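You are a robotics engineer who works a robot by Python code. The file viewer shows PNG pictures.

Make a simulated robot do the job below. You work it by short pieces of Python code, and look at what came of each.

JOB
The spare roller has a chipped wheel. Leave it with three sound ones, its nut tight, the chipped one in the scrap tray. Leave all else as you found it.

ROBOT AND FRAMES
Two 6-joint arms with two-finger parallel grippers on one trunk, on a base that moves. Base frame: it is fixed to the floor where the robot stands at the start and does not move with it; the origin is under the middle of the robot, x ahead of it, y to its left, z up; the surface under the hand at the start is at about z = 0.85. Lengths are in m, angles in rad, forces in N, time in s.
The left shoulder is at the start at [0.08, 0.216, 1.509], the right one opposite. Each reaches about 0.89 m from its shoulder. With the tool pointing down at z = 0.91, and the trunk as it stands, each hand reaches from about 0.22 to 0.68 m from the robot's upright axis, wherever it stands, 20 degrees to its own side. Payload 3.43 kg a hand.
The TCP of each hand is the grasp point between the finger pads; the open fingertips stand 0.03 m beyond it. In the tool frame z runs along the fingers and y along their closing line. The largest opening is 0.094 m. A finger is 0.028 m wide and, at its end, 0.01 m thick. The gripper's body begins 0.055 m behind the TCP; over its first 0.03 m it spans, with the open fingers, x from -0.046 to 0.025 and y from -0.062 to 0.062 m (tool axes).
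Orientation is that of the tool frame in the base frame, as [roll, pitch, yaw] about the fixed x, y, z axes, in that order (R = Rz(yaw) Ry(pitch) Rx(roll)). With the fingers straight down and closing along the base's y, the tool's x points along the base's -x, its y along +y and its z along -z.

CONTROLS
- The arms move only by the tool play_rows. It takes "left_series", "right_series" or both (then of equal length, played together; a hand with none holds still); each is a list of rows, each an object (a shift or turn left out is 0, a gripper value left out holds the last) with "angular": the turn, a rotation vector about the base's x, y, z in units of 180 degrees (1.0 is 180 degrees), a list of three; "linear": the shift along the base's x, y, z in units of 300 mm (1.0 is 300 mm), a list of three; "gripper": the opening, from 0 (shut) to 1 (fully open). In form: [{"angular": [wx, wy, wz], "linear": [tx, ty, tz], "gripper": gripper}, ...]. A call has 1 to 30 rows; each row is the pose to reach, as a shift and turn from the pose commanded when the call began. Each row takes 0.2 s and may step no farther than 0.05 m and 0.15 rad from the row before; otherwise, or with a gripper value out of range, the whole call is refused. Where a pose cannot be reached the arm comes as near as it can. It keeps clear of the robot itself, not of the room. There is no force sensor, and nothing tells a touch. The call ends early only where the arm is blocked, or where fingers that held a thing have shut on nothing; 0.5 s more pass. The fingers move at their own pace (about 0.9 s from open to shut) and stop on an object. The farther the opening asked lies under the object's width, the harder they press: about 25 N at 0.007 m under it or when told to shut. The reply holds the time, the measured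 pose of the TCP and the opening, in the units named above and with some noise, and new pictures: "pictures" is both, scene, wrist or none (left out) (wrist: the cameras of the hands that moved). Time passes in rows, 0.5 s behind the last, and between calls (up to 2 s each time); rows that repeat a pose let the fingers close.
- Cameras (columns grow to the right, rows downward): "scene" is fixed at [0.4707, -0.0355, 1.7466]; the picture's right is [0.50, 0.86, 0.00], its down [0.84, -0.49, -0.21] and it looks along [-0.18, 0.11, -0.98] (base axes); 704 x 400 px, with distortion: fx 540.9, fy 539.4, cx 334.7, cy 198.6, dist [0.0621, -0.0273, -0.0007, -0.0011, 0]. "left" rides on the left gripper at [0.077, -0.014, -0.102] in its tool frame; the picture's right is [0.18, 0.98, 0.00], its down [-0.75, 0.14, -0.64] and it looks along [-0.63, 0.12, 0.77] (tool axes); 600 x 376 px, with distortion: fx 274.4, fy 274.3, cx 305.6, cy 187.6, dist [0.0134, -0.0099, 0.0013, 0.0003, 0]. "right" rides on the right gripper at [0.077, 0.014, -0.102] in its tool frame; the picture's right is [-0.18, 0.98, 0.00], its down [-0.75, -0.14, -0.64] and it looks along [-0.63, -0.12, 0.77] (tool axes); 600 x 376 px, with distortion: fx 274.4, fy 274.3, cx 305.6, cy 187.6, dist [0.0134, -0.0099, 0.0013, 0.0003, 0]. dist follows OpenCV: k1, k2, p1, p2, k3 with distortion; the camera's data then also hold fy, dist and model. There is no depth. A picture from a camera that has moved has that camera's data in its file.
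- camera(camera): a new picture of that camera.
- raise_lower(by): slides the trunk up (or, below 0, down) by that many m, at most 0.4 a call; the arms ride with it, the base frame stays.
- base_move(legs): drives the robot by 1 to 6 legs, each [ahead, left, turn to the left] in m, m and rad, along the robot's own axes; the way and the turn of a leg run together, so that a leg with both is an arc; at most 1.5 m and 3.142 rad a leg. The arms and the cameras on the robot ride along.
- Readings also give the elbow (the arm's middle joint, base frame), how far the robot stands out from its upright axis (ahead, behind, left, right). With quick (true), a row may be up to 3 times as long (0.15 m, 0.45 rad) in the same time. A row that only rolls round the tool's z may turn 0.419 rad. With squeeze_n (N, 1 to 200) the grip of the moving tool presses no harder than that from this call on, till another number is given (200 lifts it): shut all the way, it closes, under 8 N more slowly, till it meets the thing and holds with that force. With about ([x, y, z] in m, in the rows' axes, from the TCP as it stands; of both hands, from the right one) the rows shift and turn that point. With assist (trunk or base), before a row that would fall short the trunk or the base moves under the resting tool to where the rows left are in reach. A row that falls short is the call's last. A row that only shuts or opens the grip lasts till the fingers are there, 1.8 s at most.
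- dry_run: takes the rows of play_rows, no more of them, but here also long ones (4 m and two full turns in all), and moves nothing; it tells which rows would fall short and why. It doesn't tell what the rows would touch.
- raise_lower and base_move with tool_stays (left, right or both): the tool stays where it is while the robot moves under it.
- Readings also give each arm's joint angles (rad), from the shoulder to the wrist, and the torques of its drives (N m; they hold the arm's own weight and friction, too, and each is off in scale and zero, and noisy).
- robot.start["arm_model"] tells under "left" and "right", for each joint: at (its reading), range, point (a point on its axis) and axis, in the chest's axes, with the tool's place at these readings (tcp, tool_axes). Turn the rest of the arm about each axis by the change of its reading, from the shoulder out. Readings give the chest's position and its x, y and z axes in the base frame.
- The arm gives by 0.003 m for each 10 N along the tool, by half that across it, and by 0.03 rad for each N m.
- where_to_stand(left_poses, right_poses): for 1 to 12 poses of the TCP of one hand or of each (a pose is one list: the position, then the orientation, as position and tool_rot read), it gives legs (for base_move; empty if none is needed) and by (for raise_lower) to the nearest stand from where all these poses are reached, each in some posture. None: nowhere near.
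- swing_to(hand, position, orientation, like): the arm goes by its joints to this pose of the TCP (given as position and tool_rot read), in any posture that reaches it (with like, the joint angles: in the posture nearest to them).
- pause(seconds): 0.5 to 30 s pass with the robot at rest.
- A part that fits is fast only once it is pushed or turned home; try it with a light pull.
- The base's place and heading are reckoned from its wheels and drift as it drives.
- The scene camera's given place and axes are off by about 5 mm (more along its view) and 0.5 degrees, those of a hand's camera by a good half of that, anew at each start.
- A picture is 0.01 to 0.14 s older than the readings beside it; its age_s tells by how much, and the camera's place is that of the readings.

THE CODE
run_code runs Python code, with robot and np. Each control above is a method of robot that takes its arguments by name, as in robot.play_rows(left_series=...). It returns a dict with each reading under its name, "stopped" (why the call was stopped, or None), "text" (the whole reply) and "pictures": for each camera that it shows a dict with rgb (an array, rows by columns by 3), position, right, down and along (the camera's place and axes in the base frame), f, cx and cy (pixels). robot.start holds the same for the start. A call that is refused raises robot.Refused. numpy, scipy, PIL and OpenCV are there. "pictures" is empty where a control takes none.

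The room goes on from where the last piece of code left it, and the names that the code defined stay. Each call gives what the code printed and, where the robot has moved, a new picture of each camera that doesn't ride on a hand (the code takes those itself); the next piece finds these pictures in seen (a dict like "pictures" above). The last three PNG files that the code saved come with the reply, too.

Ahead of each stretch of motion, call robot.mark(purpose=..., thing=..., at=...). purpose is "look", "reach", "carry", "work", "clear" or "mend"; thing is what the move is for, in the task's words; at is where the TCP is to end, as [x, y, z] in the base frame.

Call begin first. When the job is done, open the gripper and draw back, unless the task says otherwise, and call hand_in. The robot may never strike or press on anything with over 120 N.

Request:
begin()

```text
The code runs in /workdir/runs/start0.
time: 0.0
left_position: [0.5236, 0.2927, 1.0588]
left_tool_rot: [3.141, 0.0, -3.141]
left_finger_gap: 0.094
left_joint angles: [0.171, 0.3, 0.0, 1.674, 0.0, -1.974, -0.171]
left_joint torques: [-0.09, 14.96, -0.19, 6.15, 0.02, 0.18, 0.07]
left_elbow: [0.2199, 0.2409, 1.1709]
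right_position: [0.4818, -0.1085, 1.059]
right_tool_rot: [-3.142, 0.002, 3.141]
right_finger_gap: 0.0941
right_joint angles: [-0.26, 0.213, 0.0, 1.799, 0.0, -2.011, 0.26]
right_joint torques: [-0.21, 9.89, 2.35, 4.28, 0.07, 0.11, -0.06]
right_elbow: [0.1909, -0.1885, 1.1634]
trunk travel left (down, up): [-0.84, 0.0]
robot x, y, heading: [0.0014, 0.0022, 0.001]
stands out: [0.569, 0.332, 0.354, 0.304]
chest position: [0.0006, -0.0001, 1.508]
chest axes: [[1.0, 0.0, -0.0002], [0.0, 1.0, 0.0], [0.0002, 0.0, 1.0]]
at 0 s; pictures: scene
```

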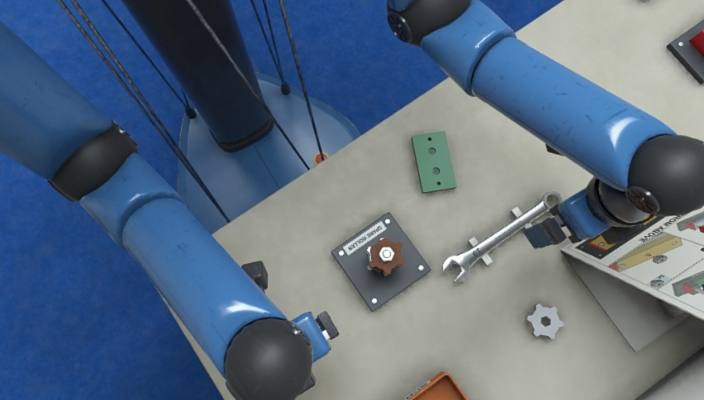

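```python
from PIL import Image
import cv2
def save(p,name,scale=1,crop=None):
    im=Image.fromarray(p['rgb'])
    if crop: im=im.crop(crop)
    if scale!=1: im=im.resize((int(im.width*scale),int(im.height*scale)),Image.LANCZOS)
    im.save(name)
P={}
for c in ['scene','left','right']:
    r=robot.camera(camera=c); P[c]=r['pictures'][c]
    save(P[c],c+'.png',2)
    print({k:v for k,v in P[c].items() if k!='rgb'})
print(robot.start['arm_model'])
print(robot.start.keys())
```

```text
{'position': array([ 0.4707, -0.0355,  1.7466]), 'right': array([0.5041, 0.8636, 0.    ]), 'down': array([ 0.8445, -0.493 , -0.2092]), 'along': array([-0.1807,  0.1055, -0.9779]), 'f': 540.9, 'cx': 334.7, 'cy': 198.6, 'fy': 539.4, 'dist': array([ 0.0621, -0.0273, -0.0007, -0.0011,  0.    ]), 'model': 'radial', 'age_s': 0.024}
{'position': array([0.4448, 0.278 , 1.1601]), 'right': array([-0.1846,  0.9828,  0.0014]), 'down': array([0.7531, 0.1406, 0.6427]), 'along': array([ 0.6314,  0.1197, -0.7661]), 'f': 274.4, 'cx': 305.6, 'cy': 187.6, 'fy': 274.3, 'dist': array([ 0.0134, -0.0099,  0.0013,  0.0003,  0.    ]), 'model': 'radial', 'age_s': 0.048}
{'position': array([ 0.4055, -0.0938,  1.1602]), 'right': array([0.1843, 0.9828, 0.0012]), 'down': array([ 0.7532, -0.142 ,  0.6423]), 'along': array([ 0.6313, -0.1175, -0.7666]), 'f': 274.4, 'cx': 305.6, 'cy': 187.6, 'fy': 274.3, 'dist': array([ 0.0134, -0.0099,  0.0013,  0.0003,  0.    ]), 'model': 'radial', 'age_s': 0.025}
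{'left': {'at': [0.17087, 0.30072, 0.0, 1.67325, 0.0, -1.97397, -0.17087], 'range': [[-1.8675, 1.8675], [-1.15192, 2.16421], [0.0, 0.0], [0.03491, 2.56563], [-2.86234, 2.86234], [-2.00713, 2.00713], [-3.00197, 3.00197]], 'point': [[0.0796, 0.2156, 0.1021], [0.0797, 0.2156, 0.0002], [0.1114, 0.2211, -0.1036], [0.2204, 0.2399, -0.3349], [0.3268, 0.2582, -0.3291], [0.5225, 0.292, -0.2443], [0.5225, 0.292, -0.3143]], 'axis': [[-0.0002, 0.0, 1.0], [0.1701, -0.9854, 0.0], [0.0, 0.0, 0.0], [0.1701, -0.9854, 0.0], [-0.9063, -0.1564, -0.3926], [0.1701, -0.9854, 0.0], [-0.0002, -0.0001, 1.0]], 'slides': [False, False, False, False, False, False, False], 'tcp': [0.5225, 0.292, -0.4493], 'tool_axes': [[-1.0, 0.0, -0.0002], [0.0, 1.0, 0.0001], [0.0002, 0.0001, -1.0]]}, 'right': {'at': [-0.25988, 0.21241, 0.0, 1.79891, -0.00017, -2.00992, 0.25988], 'range': [[-1.8675, 1.8675], [-1.15192, 2.16421], [0.0, 0.0], [0.03491, 2.56563], [-2.86234, 2.86234], [-2.00713, 2.00713], [-3.00197, 3.00197]], 'point': [[0.0796, -0.2157, 0.1021], [0.0797, -0.2157, 0.0002], [0.1018, -0.2098, -0.1061], [0.1885, -0.1867, -0.3463], [0.2926, -0.1591, -0.3364], [0.4813, -0.1089, -0.2443], [0.4814, -0.1089, -0.3143]], 'axis': [[0.0002, 0.0, -1.0], [0.257, -0.9664, 0.0], [0.0, 0.0, 0.0], [0.257, -0.9664, 0.0], [0.8741, 0.2324, 0.4266], [0.2569, -0.9664, 0.0001], [0.0015, 0.0003, -1.0]], 'slides': [False, False, False, False, False, False, False], 'tcp': [0.4817, -0.1088, -0.4493], 'tool_axes': [[-1.0, -0.0001, -0.0015], [-0.0001, 1.0, 0.0003], [0.0015, 0.0003, -1.0]]}}
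dict_keys(['stopped', 'text', 'time', 'left_position', 'left_tool_rot', 'left_finger_gap', 'left_joint angles', 'left_joint torques', 'left_elbow', 'right_position', 'right_tool_rot', 'right_finger_gap', 'right_joint angles', 'right_joint torques', 'right_elbow', 'trunk travel left (down, up)', 'robot x, y, heading', 'stands out', 'chest position', 'chest axes', 'pictures', 'arm_model'])
at 0 s; pictures: scene.png, left.png, right.png
```

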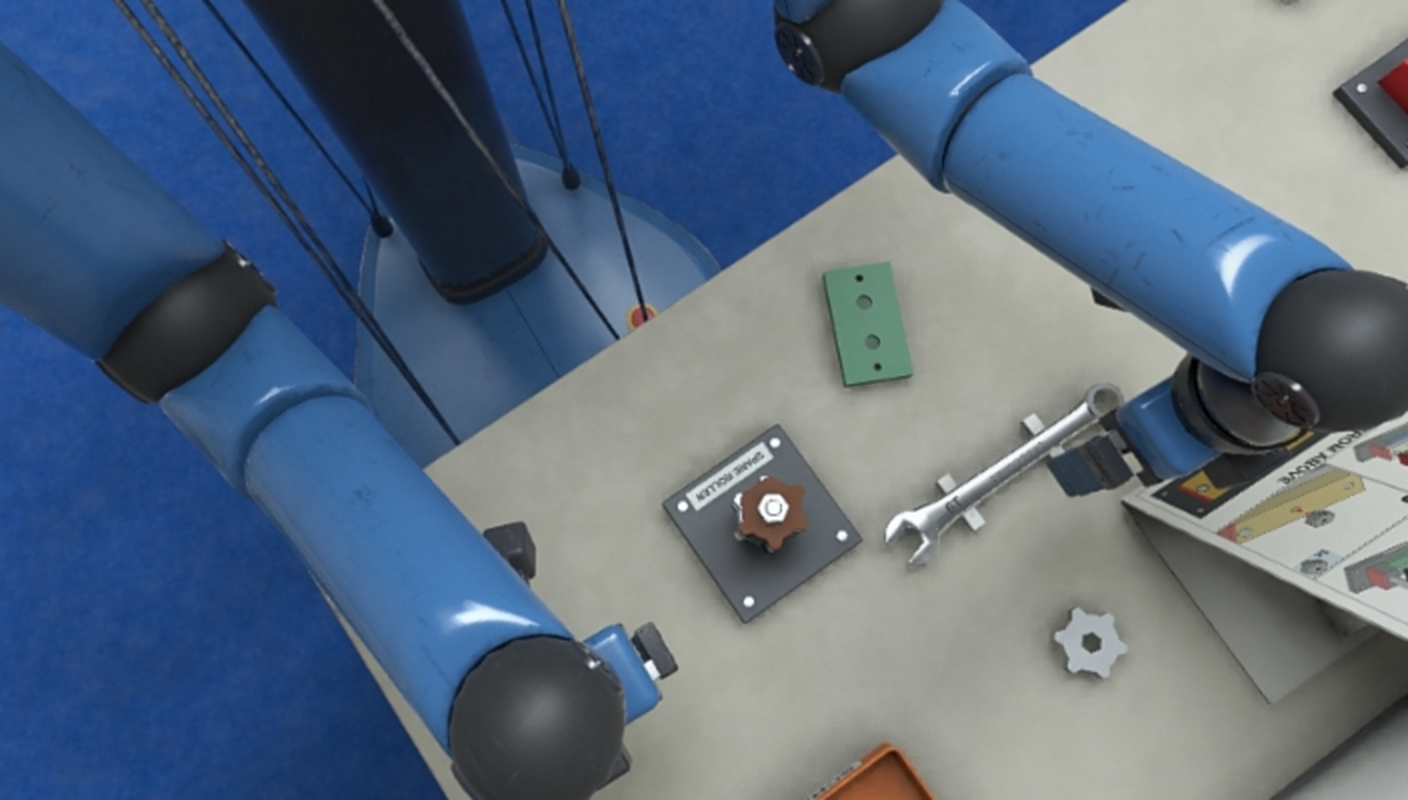

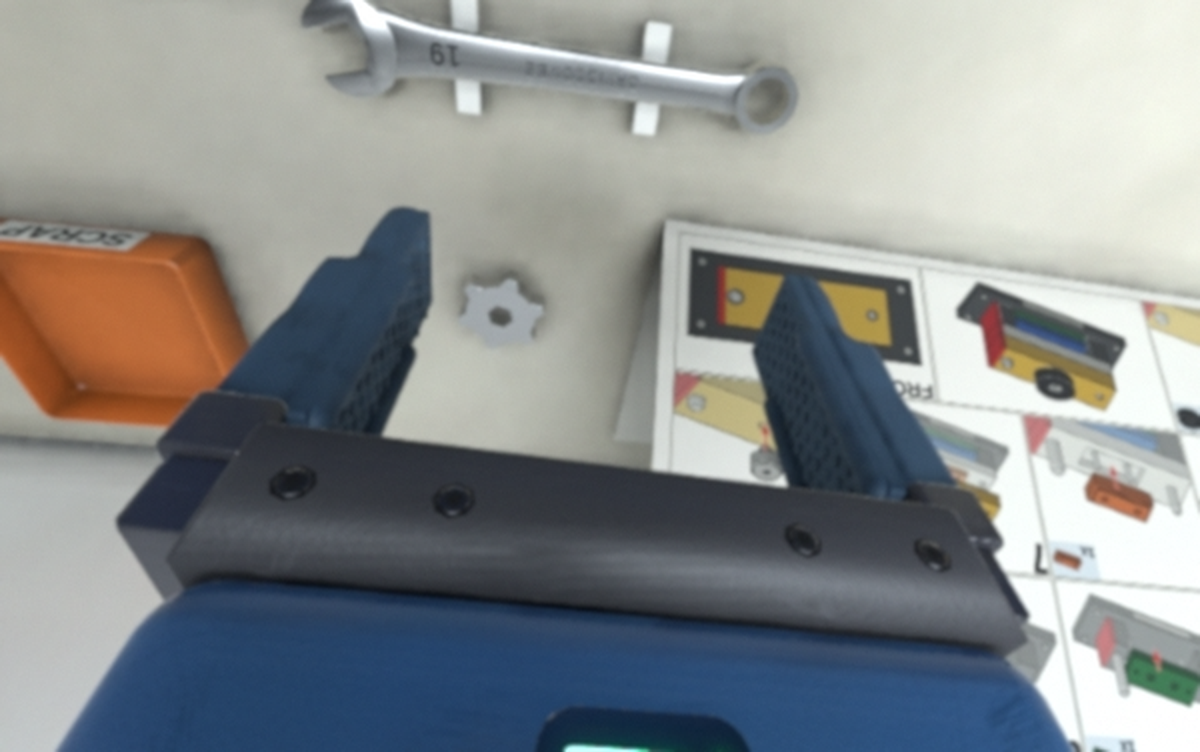

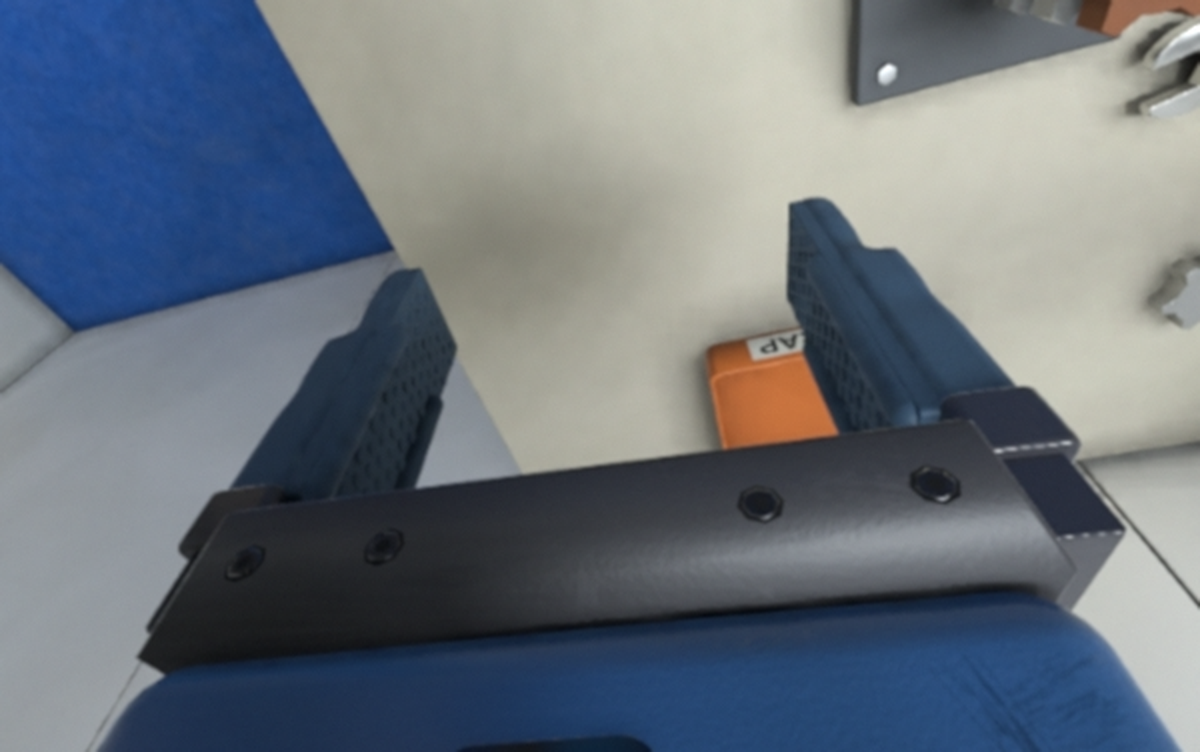

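```python
from scipy.spatial.transform import Rotation as Rot
def K(p): return np.array([[p['f'],0,p['cx']],[0,p['fy'],p['cy']],[0,0,1]])
def ray(p,u,v):
    n=cv2.undistortPoints(np.array([[[u,v]]],float),K(p),np.array(p['dist']))[0,0]
    d=n[0]*p['right']+n[1]*p['down']+p['along']
    return d/np.linalg.norm(d)
def hit(p,u,v,z):
    d=ray(p,u,v); return p['position']+d*(z-p['position'][2])/d[2]
def proj(p,X):
    X=np.atleast_2d(np.array(X,float))-p['position']
    c=np.stack([X@p['right'],X@p['down'],X@p['along']],1)
    uv,_=cv2.projectPoints(c,np.zeros(3),np.zeros(3),K(p),np.array(p['dist']))
    return uv[:,0]
def tri(obs):
    A=np.zeros((3,3));b=np.zeros(3)
    for p,u,v in obs:
        d=ray(p,u,v);M=np.eye(3)-np.outer(d,d);A+=M;b+=M@p['position']
    X=np.linalg.solve(A,b)
    return X,[np.round(proj(p,X)[0]-[u,v],1) for p,u,v in obs]
def avg(c,n=8):
    ps=[robot.camera(camera=c)['pictures'][c] for i in range(n)]
    p=dict(ps[0]); p['rgb']=np.clip(np.mean([q['rgb'].astype(float) for q in ps],0)+.5,0,255).astype(np.uint8)
    for k in ['position','right','down','along']: p[k]=np.mean([q[k] for q in ps],0)
    return p
def zoom(p,name,box,s=8,grid=10,pts=None):
    x0,y0,x1,y1=box
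    im=Image.fromarray(p['rgb']).crop(box).resize(((x1-x0)*s,(y1-y0)*s),Image.BICUBIC)
    from PIL import ImageDraw
    d=ImageDraw.Draw(im)
    if grid:
        for x in range((x0//grid+1)*grid,x1,grid):
            X=(x-x0+.5)*s; d.line([X,0,X,8],fill=(255,0,0)); d.text((X+2,8),str(x),fill=(255,0,0))
        for y in range((y0//grid+1)*grid,y1,grid):
            Y=(y-y0+.5)*s; d.line([0,Y,8,Y],fill=(255,0,0)); d.text((10,Y-5),str(y),fill=(255,0,0))
    if pts is not None:
        for u,v in pts:
            X=(u-x0+.5)*s;Y=(v-y0+.5)*s
            d.ellipse([X-1.5,Y-1.5,X+1.5,Y+1.5],fill=(0,255,0))
    im.save(name)
S0=avg('scene'); L0=avg('left'); R0=avg('right')
zoom(S0,'a.png',(325,205,440,320),9)
zoom(S0,'b.png',(430,180,580,350),6)
zoom(R0,'c.png',(410,0,600,180),6)
print(robot.camera(camera='scene')['text'])
for n,u,v,z in [('nut',386.5,254,.92),('wheel',545.5,321,.86),('ring',551.5,201,.87),('open',453,270,.87),('tray',443,372,.88),('green',434,162,.87)]:
    print(n,hit(S0,u,v,z))
print(tri([(S0,545.5,321),(L0,250,158)]))
print(tri([(S0,551.5,201),(L0,383,50)]))
```

```text
taken
nut [0.4328331  0.07827356 0.92      ]
wheel [0.64692727 0.24828136 0.86      ]
ring [0.49183616 0.36456326 0.87      ]
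open [0.50617434 0.16392978 0.87      ]
tray [0.62760989 0.06396742 0.88      ]
green [0.33836916 0.23476362 0.87      ]
(array([0.64497515, 0.24481363, 0.87388831]), [array([0.8, 0.1]), array([-0.6, -0.8])])
(array([0.49288398, 0.35638265, 0.89223673]), [array([1.6, 0.2]), array([-1.3, -2.5])])
at 0 s; pictures: a.png, b.png, c.png
```

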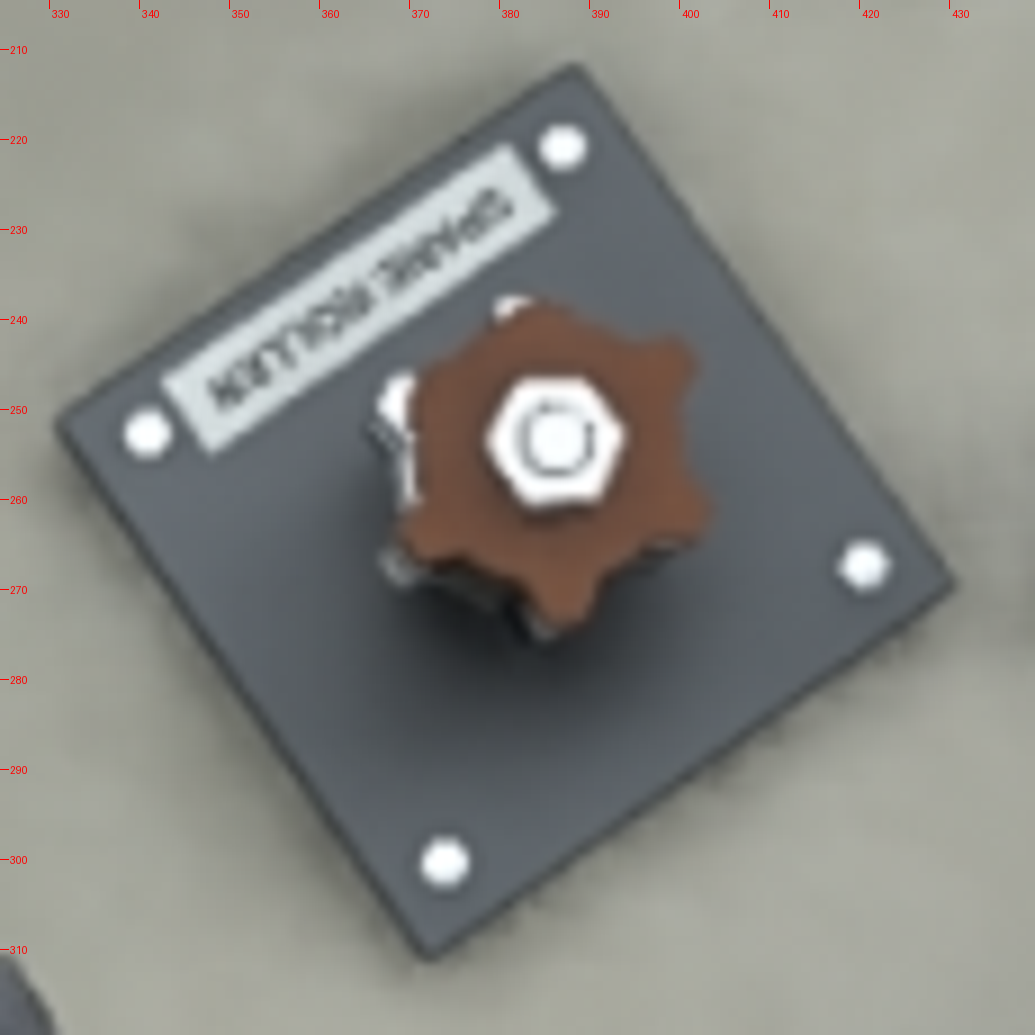

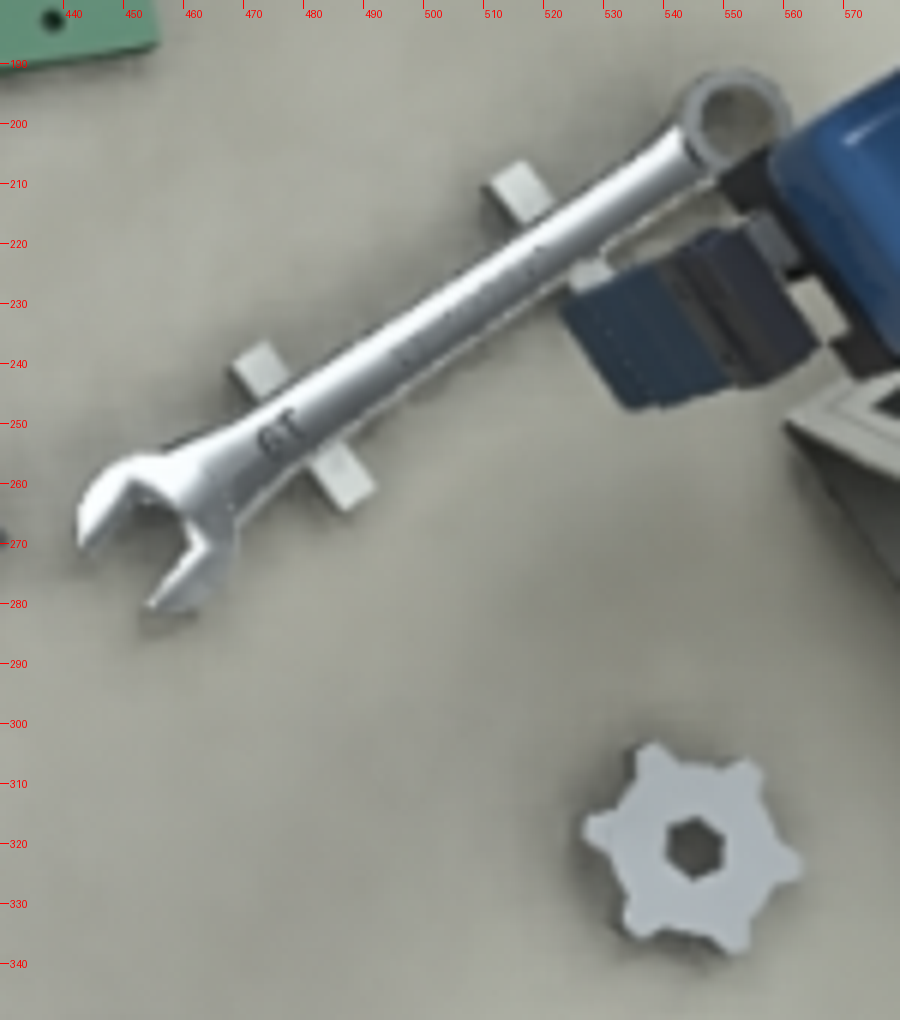

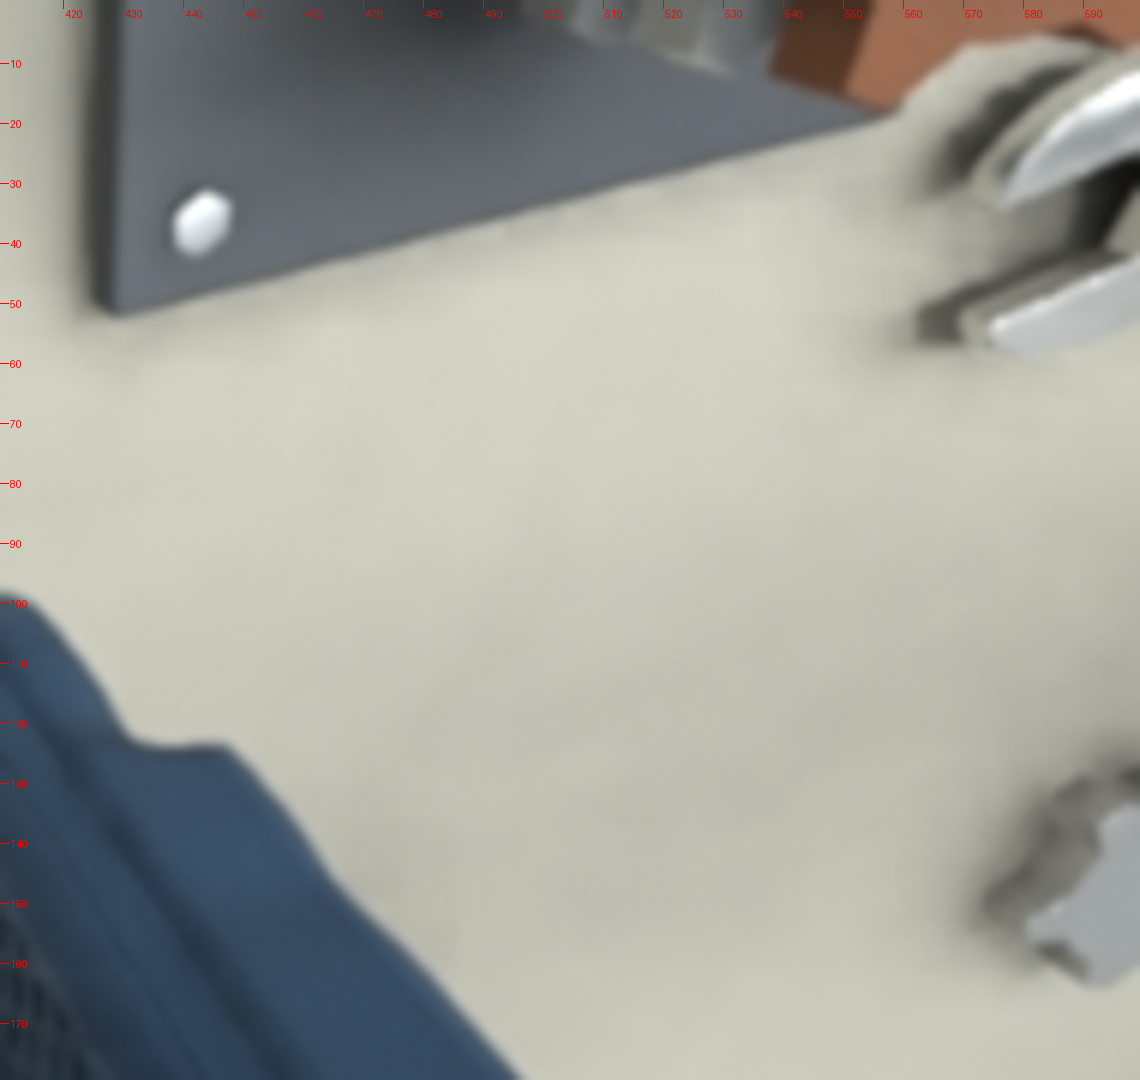

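```python
from scipy.optimize import least_squares
AM=robot.start['arm_model']
def fk(h,q,chest=np.array([0.0006,0,1.508]),allp=False):
    m=AM[h];R=np.eye(3);t=np.zeros(3);pts=[];axs=[]
    for i in range(7):
        a=np.array(m['axis'][i]);p=np.array(m['point'][i])
        pts.append(R@p+t+chest);axs.append(R@a)
        if np.linalg.norm(a)<.5: continue
        Ri=Rot.from_rotvec(a/np.linalg.norm(a)*(q[i]-m['at'][i])).as_matrix()
        t=t+R@(p-Ri@p);R=R@Ri
    P=R@np.array(m['tcp'])+t+chest; RR=R@np.array(m['tool_axes']).T
    return (P,RR,np.array(pts),np.array(axs)) if allp else (P,RR)
def ori(psi,tilt=0):
    # psi: heading of tool x (deg); tilt: fingers lean toward tool -x
    R0_=np.array([[1,0,0],[0,-1,0],[0,0,-1.]])
    return Rot.from_euler('z',psi,degrees=True).as_matrix()@R0_@Rot.from_euler('y',-tilt,degrees=True).as_matrix()
def ik(h,P,R,dz=0,q0=None):
    m=AM[h];idx=[0,1,3,4,5,6]
    q0=np.array(m['at'] if q0 is None else q0,float)
    def f(x):
        q=np.zeros(7);q[idx]=x
        p,r=fk(h,q,np.array([0.0006,0,1.508+dz]))
        return np.r_[p-P,0.3*Rot.from_matrix(r@R.T).as_rotvec()]
    lo=np.array([m['range'][i][0] for i in idx]);hi=np.array([m['range'][i][1] for i in idx])
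    s=least_squares(f,np.clip(q0[idx],lo+1e-3,hi-1e-3),bounds=(lo,hi))
    q=np.zeros(7);q[idx]=s.x
    return np.round(q,3),round(float(np.linalg.norm(s.fun)),4)
np.set_printoptions(precision=4,suppress=True,linewidth=150)
for h,Pp,R,dz in [('left',[.498,.275,.89],ori(94),0),('left',[.51,.16,.97],ori(47),0),('left',[.32,.10,.97],ori(167),0),('left',[.433,.078,1.02],ori(150),0),
  ('left',[.645,.245,.885],ori(180),0),('left',[.645,.245,.885],ori(180),-.06),('left',[.645,.245,.885],ori(180),-.1),('left',[.67,.02,.89],ori(160),-.15),('left',[.67,.02,.89],ori(160),-.2),('left',[.67,.02,.89],ori(160,15),-.08),
  ('right',[.433,.078,.98],ori(180),0),('right',[.39,0,1.02],ori(242,15),0)]:
    print(h,Pp,dz,ik(h,np.array(Pp),R,dz))
zoom(L0,'a.png',(140,0,420,190),5)
zoom(S0,'b.png',(540,0,704,400),3,20)
print('plate corner',tri([(S0,372,311),(R0,429,52)]))
print('screw',tri([(S0,374,300.3),(R0,443.3,36.5)]))
print('jaw tip',tri([(S0,454,280),(R0,574,54),(L0,163.5,39.5)]))
print('jaw tip',tri([(S0,443,271),(R0,576,34),(L0,152,13)]))
print('tooth',tri([(S0,389,273.5),(R0,558,18.5)]))
```

```text
left [0.498, 0.275, 0.89] 0 (array([ 0.141,  0.202,  0.   ,  1.278,  0.   , -1.48 , -1.642]), 0.0)
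left [0.51, 0.16, 0.97] 0 (array([-0.129,  0.216,  0.   ,  1.511,  0.   , -1.727, -2.193]), 0.0)
left [0.32, 0.1, 0.97] 0 (array([-0.449, -0.246,  0.   ,  2.018,  0.   , -1.772,  0.222]), 0.0)
left [0.433, 0.078, 1.02] 0 (array([-0.372,  0.085,  0.   ,  1.837,  0.   , -1.923, -0.152]), 0.0)
left [0.645, 0.245, 0.885] 0 (array([ 0.052,  0.827,  0.   ,  0.218,  0.   , -1.018, -0.052]), 0.0171)
left [0.645, 0.245, 0.885] -0.06 (array([ 0.052,  0.711,  0.   ,  0.632,  0.   , -1.343, -0.052]), 0.0)
left [0.645, 0.245, 0.885] -0.1 (array([ 0.052,  0.656,  0.   ,  0.862,  0.   , -1.518, -0.052]), 0.0)
left [0.67, 0.02, 0.89] -0.15 (array([-0.32 ,  0.915,  0.   ,  0.546,  0.   , -1.461, -0.029]), 0.0)
left [0.67, 0.02, 0.89] -0.2 (array([-0.32 ,  0.874,  0.   ,  0.783,  0.   , -1.658, -0.029]), 0.0)
left [0.67, 0.02, 0.89] -0.08 (array([-0.318,  0.694,  0.   ,  0.723,  0.009, -1.155, -0.034]), 0.0)
right [0.433, 0.078, 0.98] 0 (array([-0.694,  0.291,  0.   ,  1.437,  0.   , -1.729,  0.695]), 0.0)
right [0.39, 0, 1.02] 0 (array([-0.535, -0.047,  0.   ,  1.966,  0.136, -1.693, -0.515]), 0.0)
plate corner (array([0.4983, 0.0168, 0.8605]), [array([-0.4,  1.6]), array([ 2.1, -2.5])])
screw (array([0.4857, 0.0283, 0.8622]), [array([-0.2,  1.7]), array([ 2.2, -2.9])])
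jaw tip (array([0.5252, 0.156 , 0.8673]), [array([1. , 2.9]), array([ 2.8, -1.3]), array([-0.6, -4.5])])
jaw tip (array([0.5048, 0.1489, 0.8684]), [array([1.4, 3. ]), array([ 2.5, -2.4]), array([-1.2, -4.6])])
tooth (array([0.4625, 0.0607, 0.956 ]), [array([0.1, 1.5]), array([ 2.8, -3.8])])
at 0 s; pictures: a.png, b.png
```

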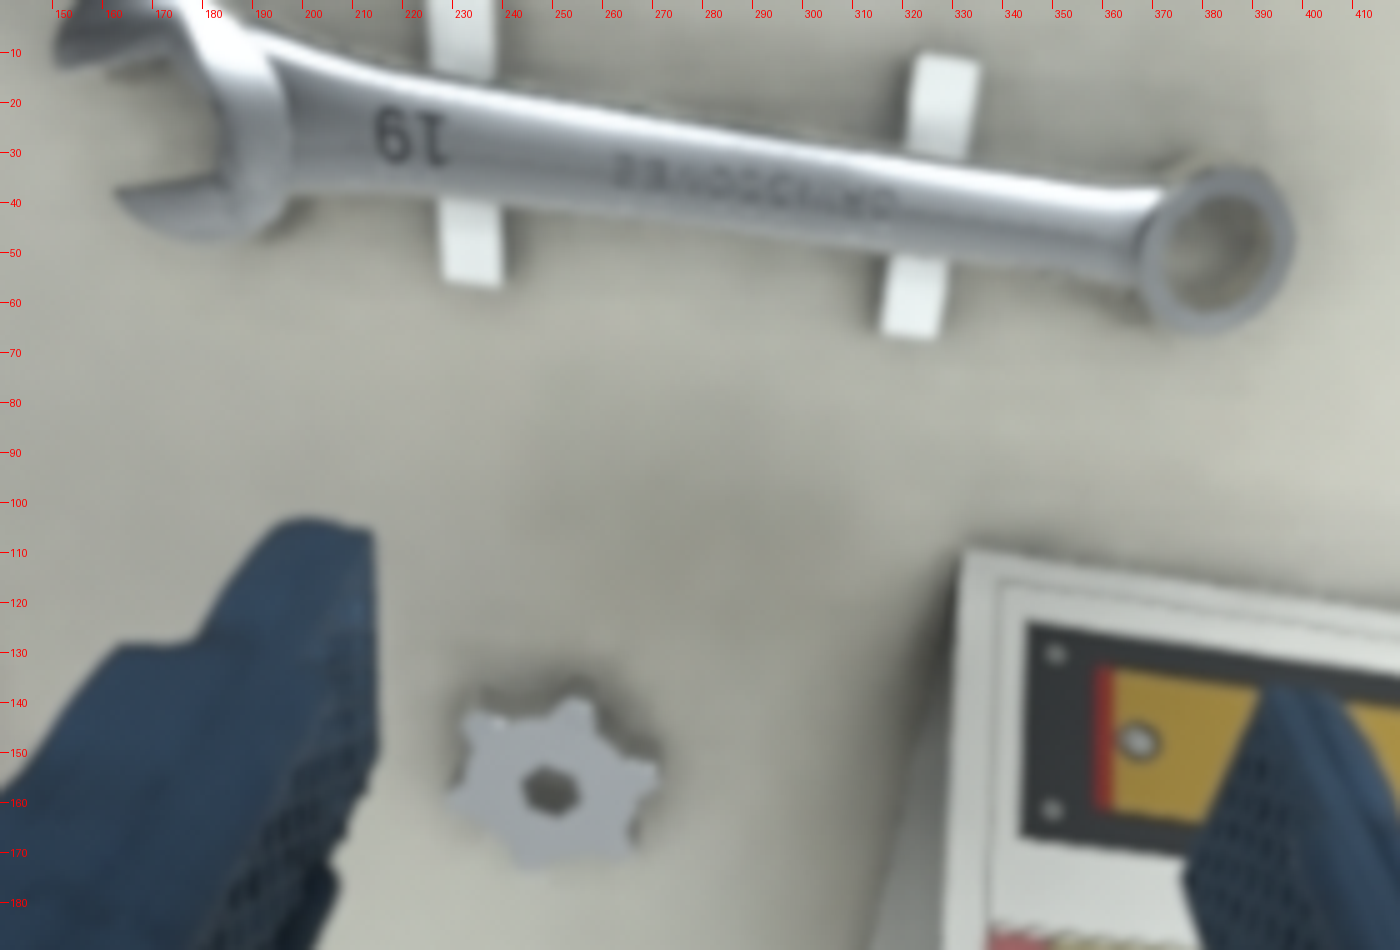

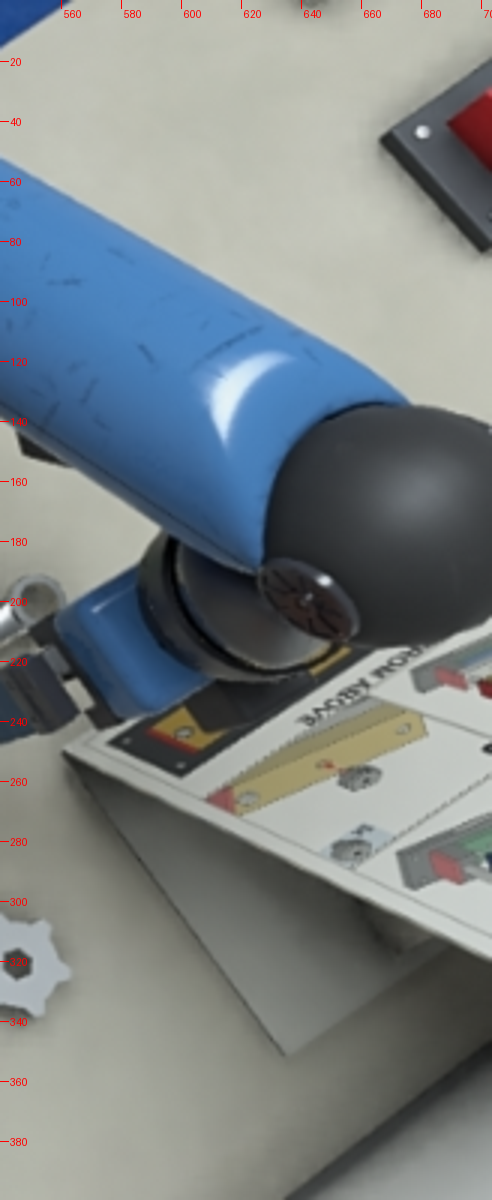

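```python
from scipy.spatial.transform import Slerp
from scipy.interpolate import PchipInterpolator
def rpy(r): return Rot.from_euler('xyz',r).as_matrix()
# commanded state: x,y,z,psi,tilt,gap
CMD={'left':np.array([0.5232,0.2922,1.0588,180,0,0.094]),'right':np.array([0.4820,-0.1087,1.0588,180,0,0.094])}
LAST={}
def rows_of(h,states):
    c=CMD[h];Rc=ori(c[3],c[4]);out=[]
    for s in states:
        rv=Rot.from_matrix(ori(s[3],s[4])@Rc.T).as_rotvec()
        out.append({'angular':[float(x) for x in rv/np.pi],'linear':[float(x) for x in (s[:3]-c[:3])/0.3],'gripper':float(np.clip(s[5]/0.094,0,1))})
    return out
def path(h,wps,start=None):
    # wps: list of (state, nrows); smooth, no overshoot, rest at both ends
    S=[np.array(CMD[h] if start is None else start,float)];T=[0]
    for s,n in wps:
        s=np.array([S[-1][i] if v is None else v for i,v in enumerate(s)],float);S.append(s);T.append(T[-1]+n)
    S=np.array(S);T=np.array(T,float)
    f=PchipInterpolator(np.r_[-1,T,T[-1]+1],np.vstack([S[0],S,S[-1]]),axis=0)
    return list(f(np.arange(1,T[-1]+1)))
def steps(h,st):
    a=[CMD[h]]+list(st)
    return max(np.linalg.norm(a[i+1][:3]-a[i][:3]) for i in range(len(st))),max(Rot.from_matrix(ori(*a[i+1][3:5])@ori(*a[i][3:5]).T).magnitude() for i in range(len(st)))
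def show(r,hs=('left','right')):
    for h in hs:
        R=rpy(r[h+'_tool_rot']);c=CMD[h]
        print(h,'pos',np.array(r[h+'_position']),'err mm',np.round((np.array(r[h+'_position'])-c[:3])*1000,1),'rot err deg',np.round(np.degrees(Rot.from_matrix(R@ori(c[3],c[4]).T).as_rotvec()),2),'gap',r[h+'_finger_gap'])
        print('   q',r[h+'_joint angles'],'tau',r[h+'_joint torques'])
    print('t',r['time'],'stopped',r['stopped'],'chest',r['chest position'])
def play(left=None,right=None,dry=False,quiet=False,**kw):
    n=max(len(left or []),len(right or []));a={}
    for h,s in (('left',left),('right',right)):
        if s: a[h+'_series']=rows_of(h,list(s)+[s[-1]]*(n-len(s)))
    if dry:
        r=robot.dry_run(**a);print(r['text']);return r
    r=robot.play_rows(**a,**kw)
    for h,s in (('left',left),('right',right)):
        if s: CMD[h]=np.array(s[-1],float)
    LAST['r']=r
    if not quiet or r['stopped']: show(r,[h for h,s in (('left',left),('right',right)) if s])
    if r['stopped']: print(r['text'])
    return r
l=path('left',[([0.499,0.275,0.945,94,0,0.05],16)])
rr=path('right',[([0.397,0.002,1.02,242,10,0.094],16)])
print(steps('left',l),steps('right',rr))
print(ori(242,10))
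play(l,rr,dry=True)
```

```text
(np.float64(0.010968434576732326), 0.1399842690100532) (np.float64(0.013510056876384778), 0.10222204429194807)
[[-0.4623 -0.8829  0.0815]
 [-0.8695  0.4695  0.1533]
 [-0.1736  0.     -0.9848]]
every row is in reach
at 0 s; pictures: scene
```

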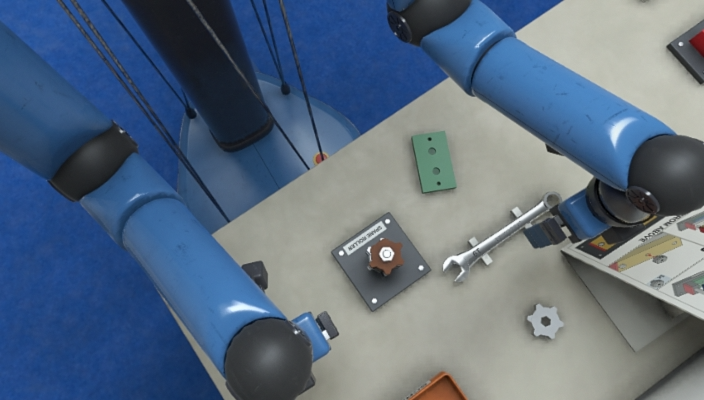

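```python
robot.mark(purpose='reach',thing='spanner',at=[0.499,0.275,0.885])
r=play(l,rr)
S1=avg('scene');L1=avg('left');R1=avg('right')
save(L1,'a.png',2);save(R1,'b.png',2);save(S1,'c.png',2)
```

```text
left pos [0.4985 0.2743 0.944 ] err mm [-0.5 -0.7 -1. ] rot err deg [-0.05 -0.15 -0.26] gap 0.0498
   q [0.14, 0.183, 0.0, 1.473, 0.0, -1.655, -1.644] tau [-0.55, 13.98, -0.29, 6.41, -0.01, 0.07, 0.08]
right pos [0.3962 0.0018 1.0205] err mm [-0.8 -0.2  0.5] rot err deg [-0.01  0.04  0.21] gap 0.0941
   q [-0.555, 0.014, 0.0, 1.911, 0.091, -1.772, -0.506] tau [0.21, 7.42, 2.37, 4.43, 0.18, 0.19, -0.11]
t 3.7 stopped None chest [0.0006, -0.0001, 1.508]
at 4 s; pictures: scene, a.png, b.png, c.png
```

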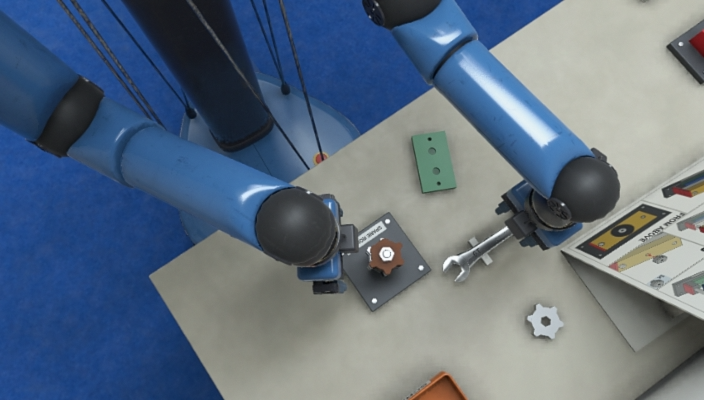

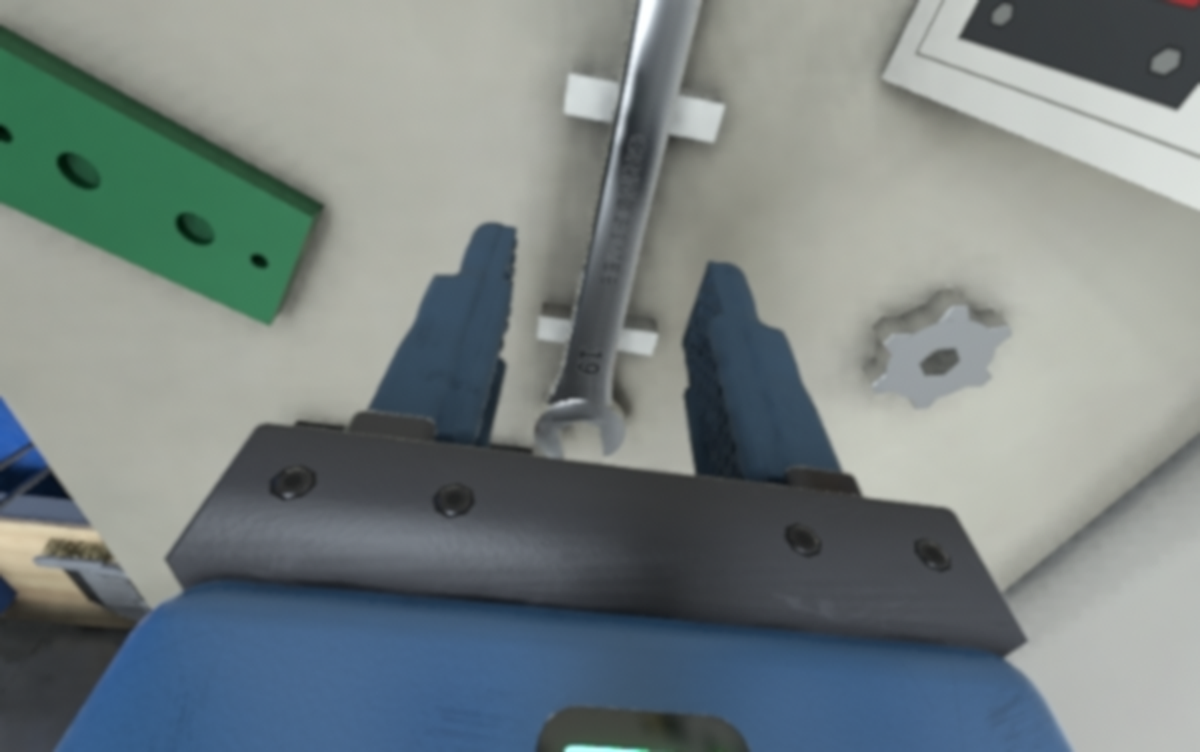

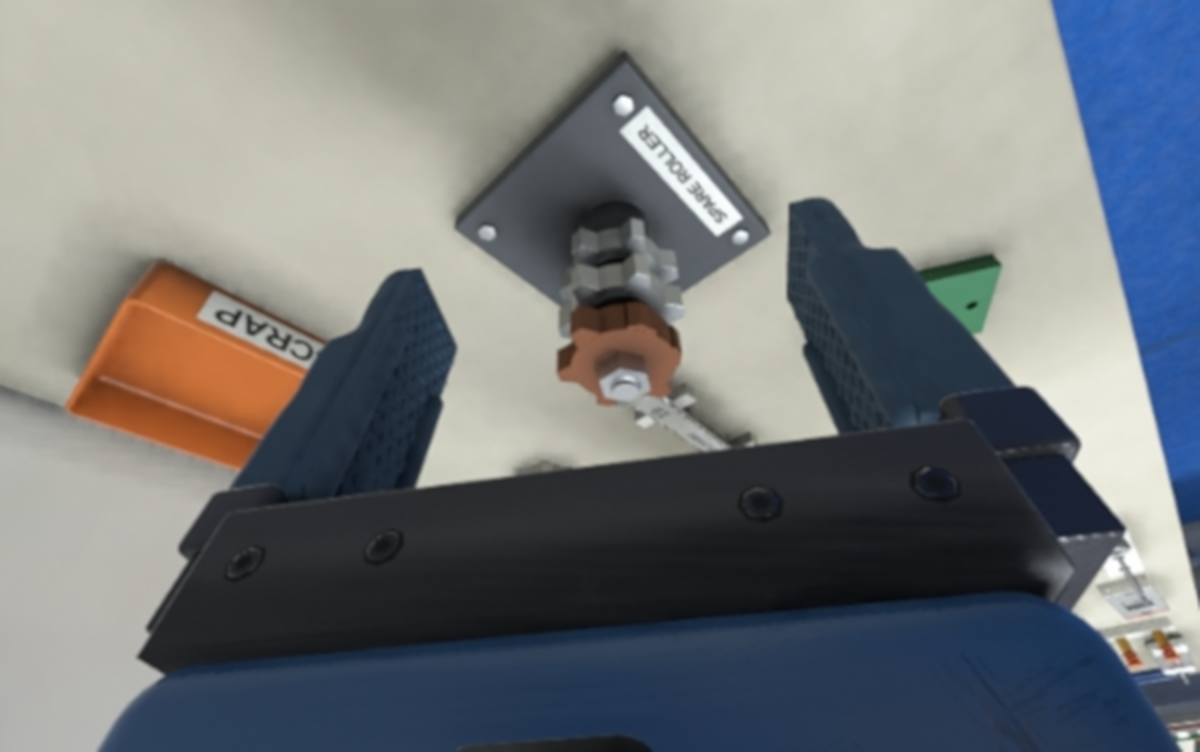

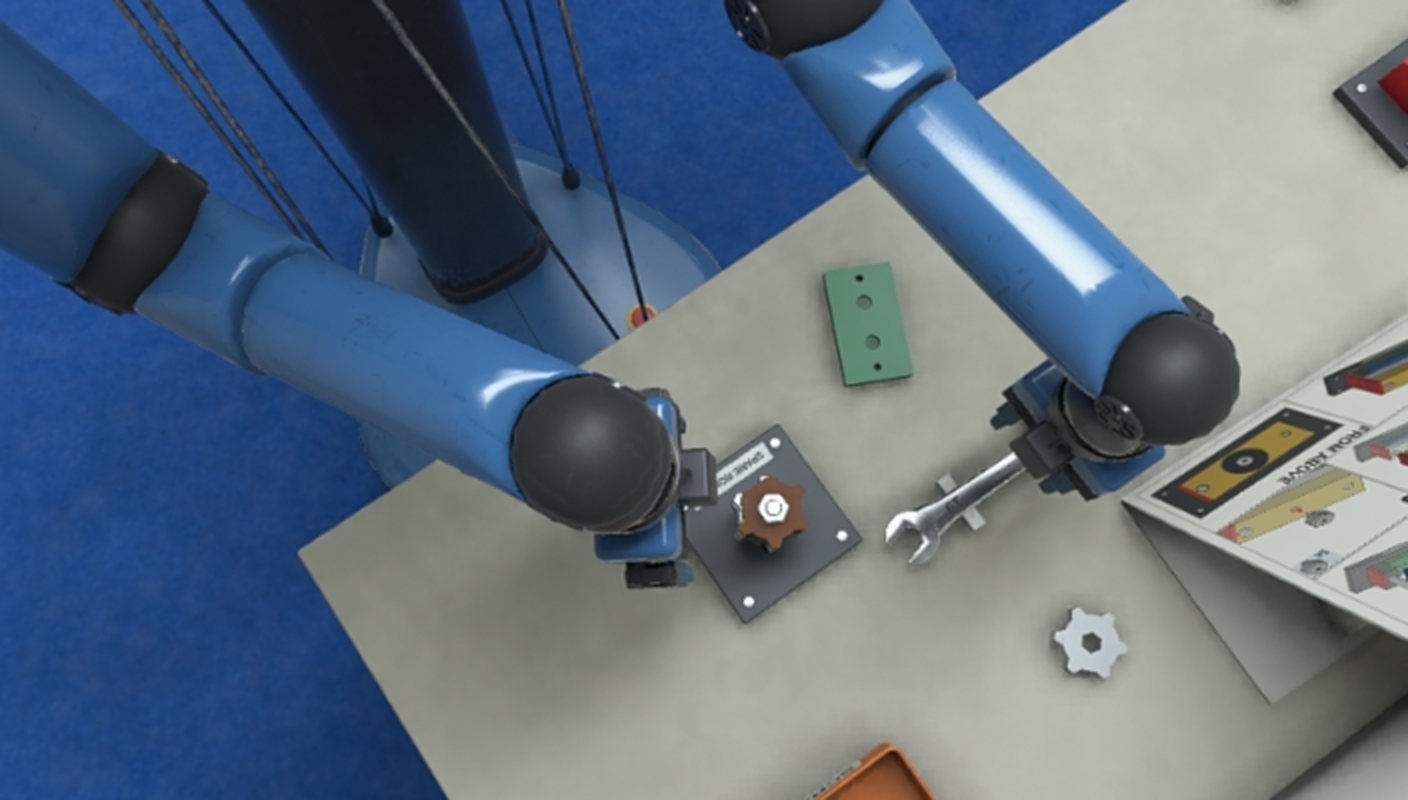

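```python
zoom(R1,'a.png',(260,90,380,230),9)
zoom(L1,'b.png',(255,25,375,235),6)
zoom(L1,'c.png',(420,135,520,215),10)
```

```text
at 4 s; pictures: a.png, b.png, c.png
```

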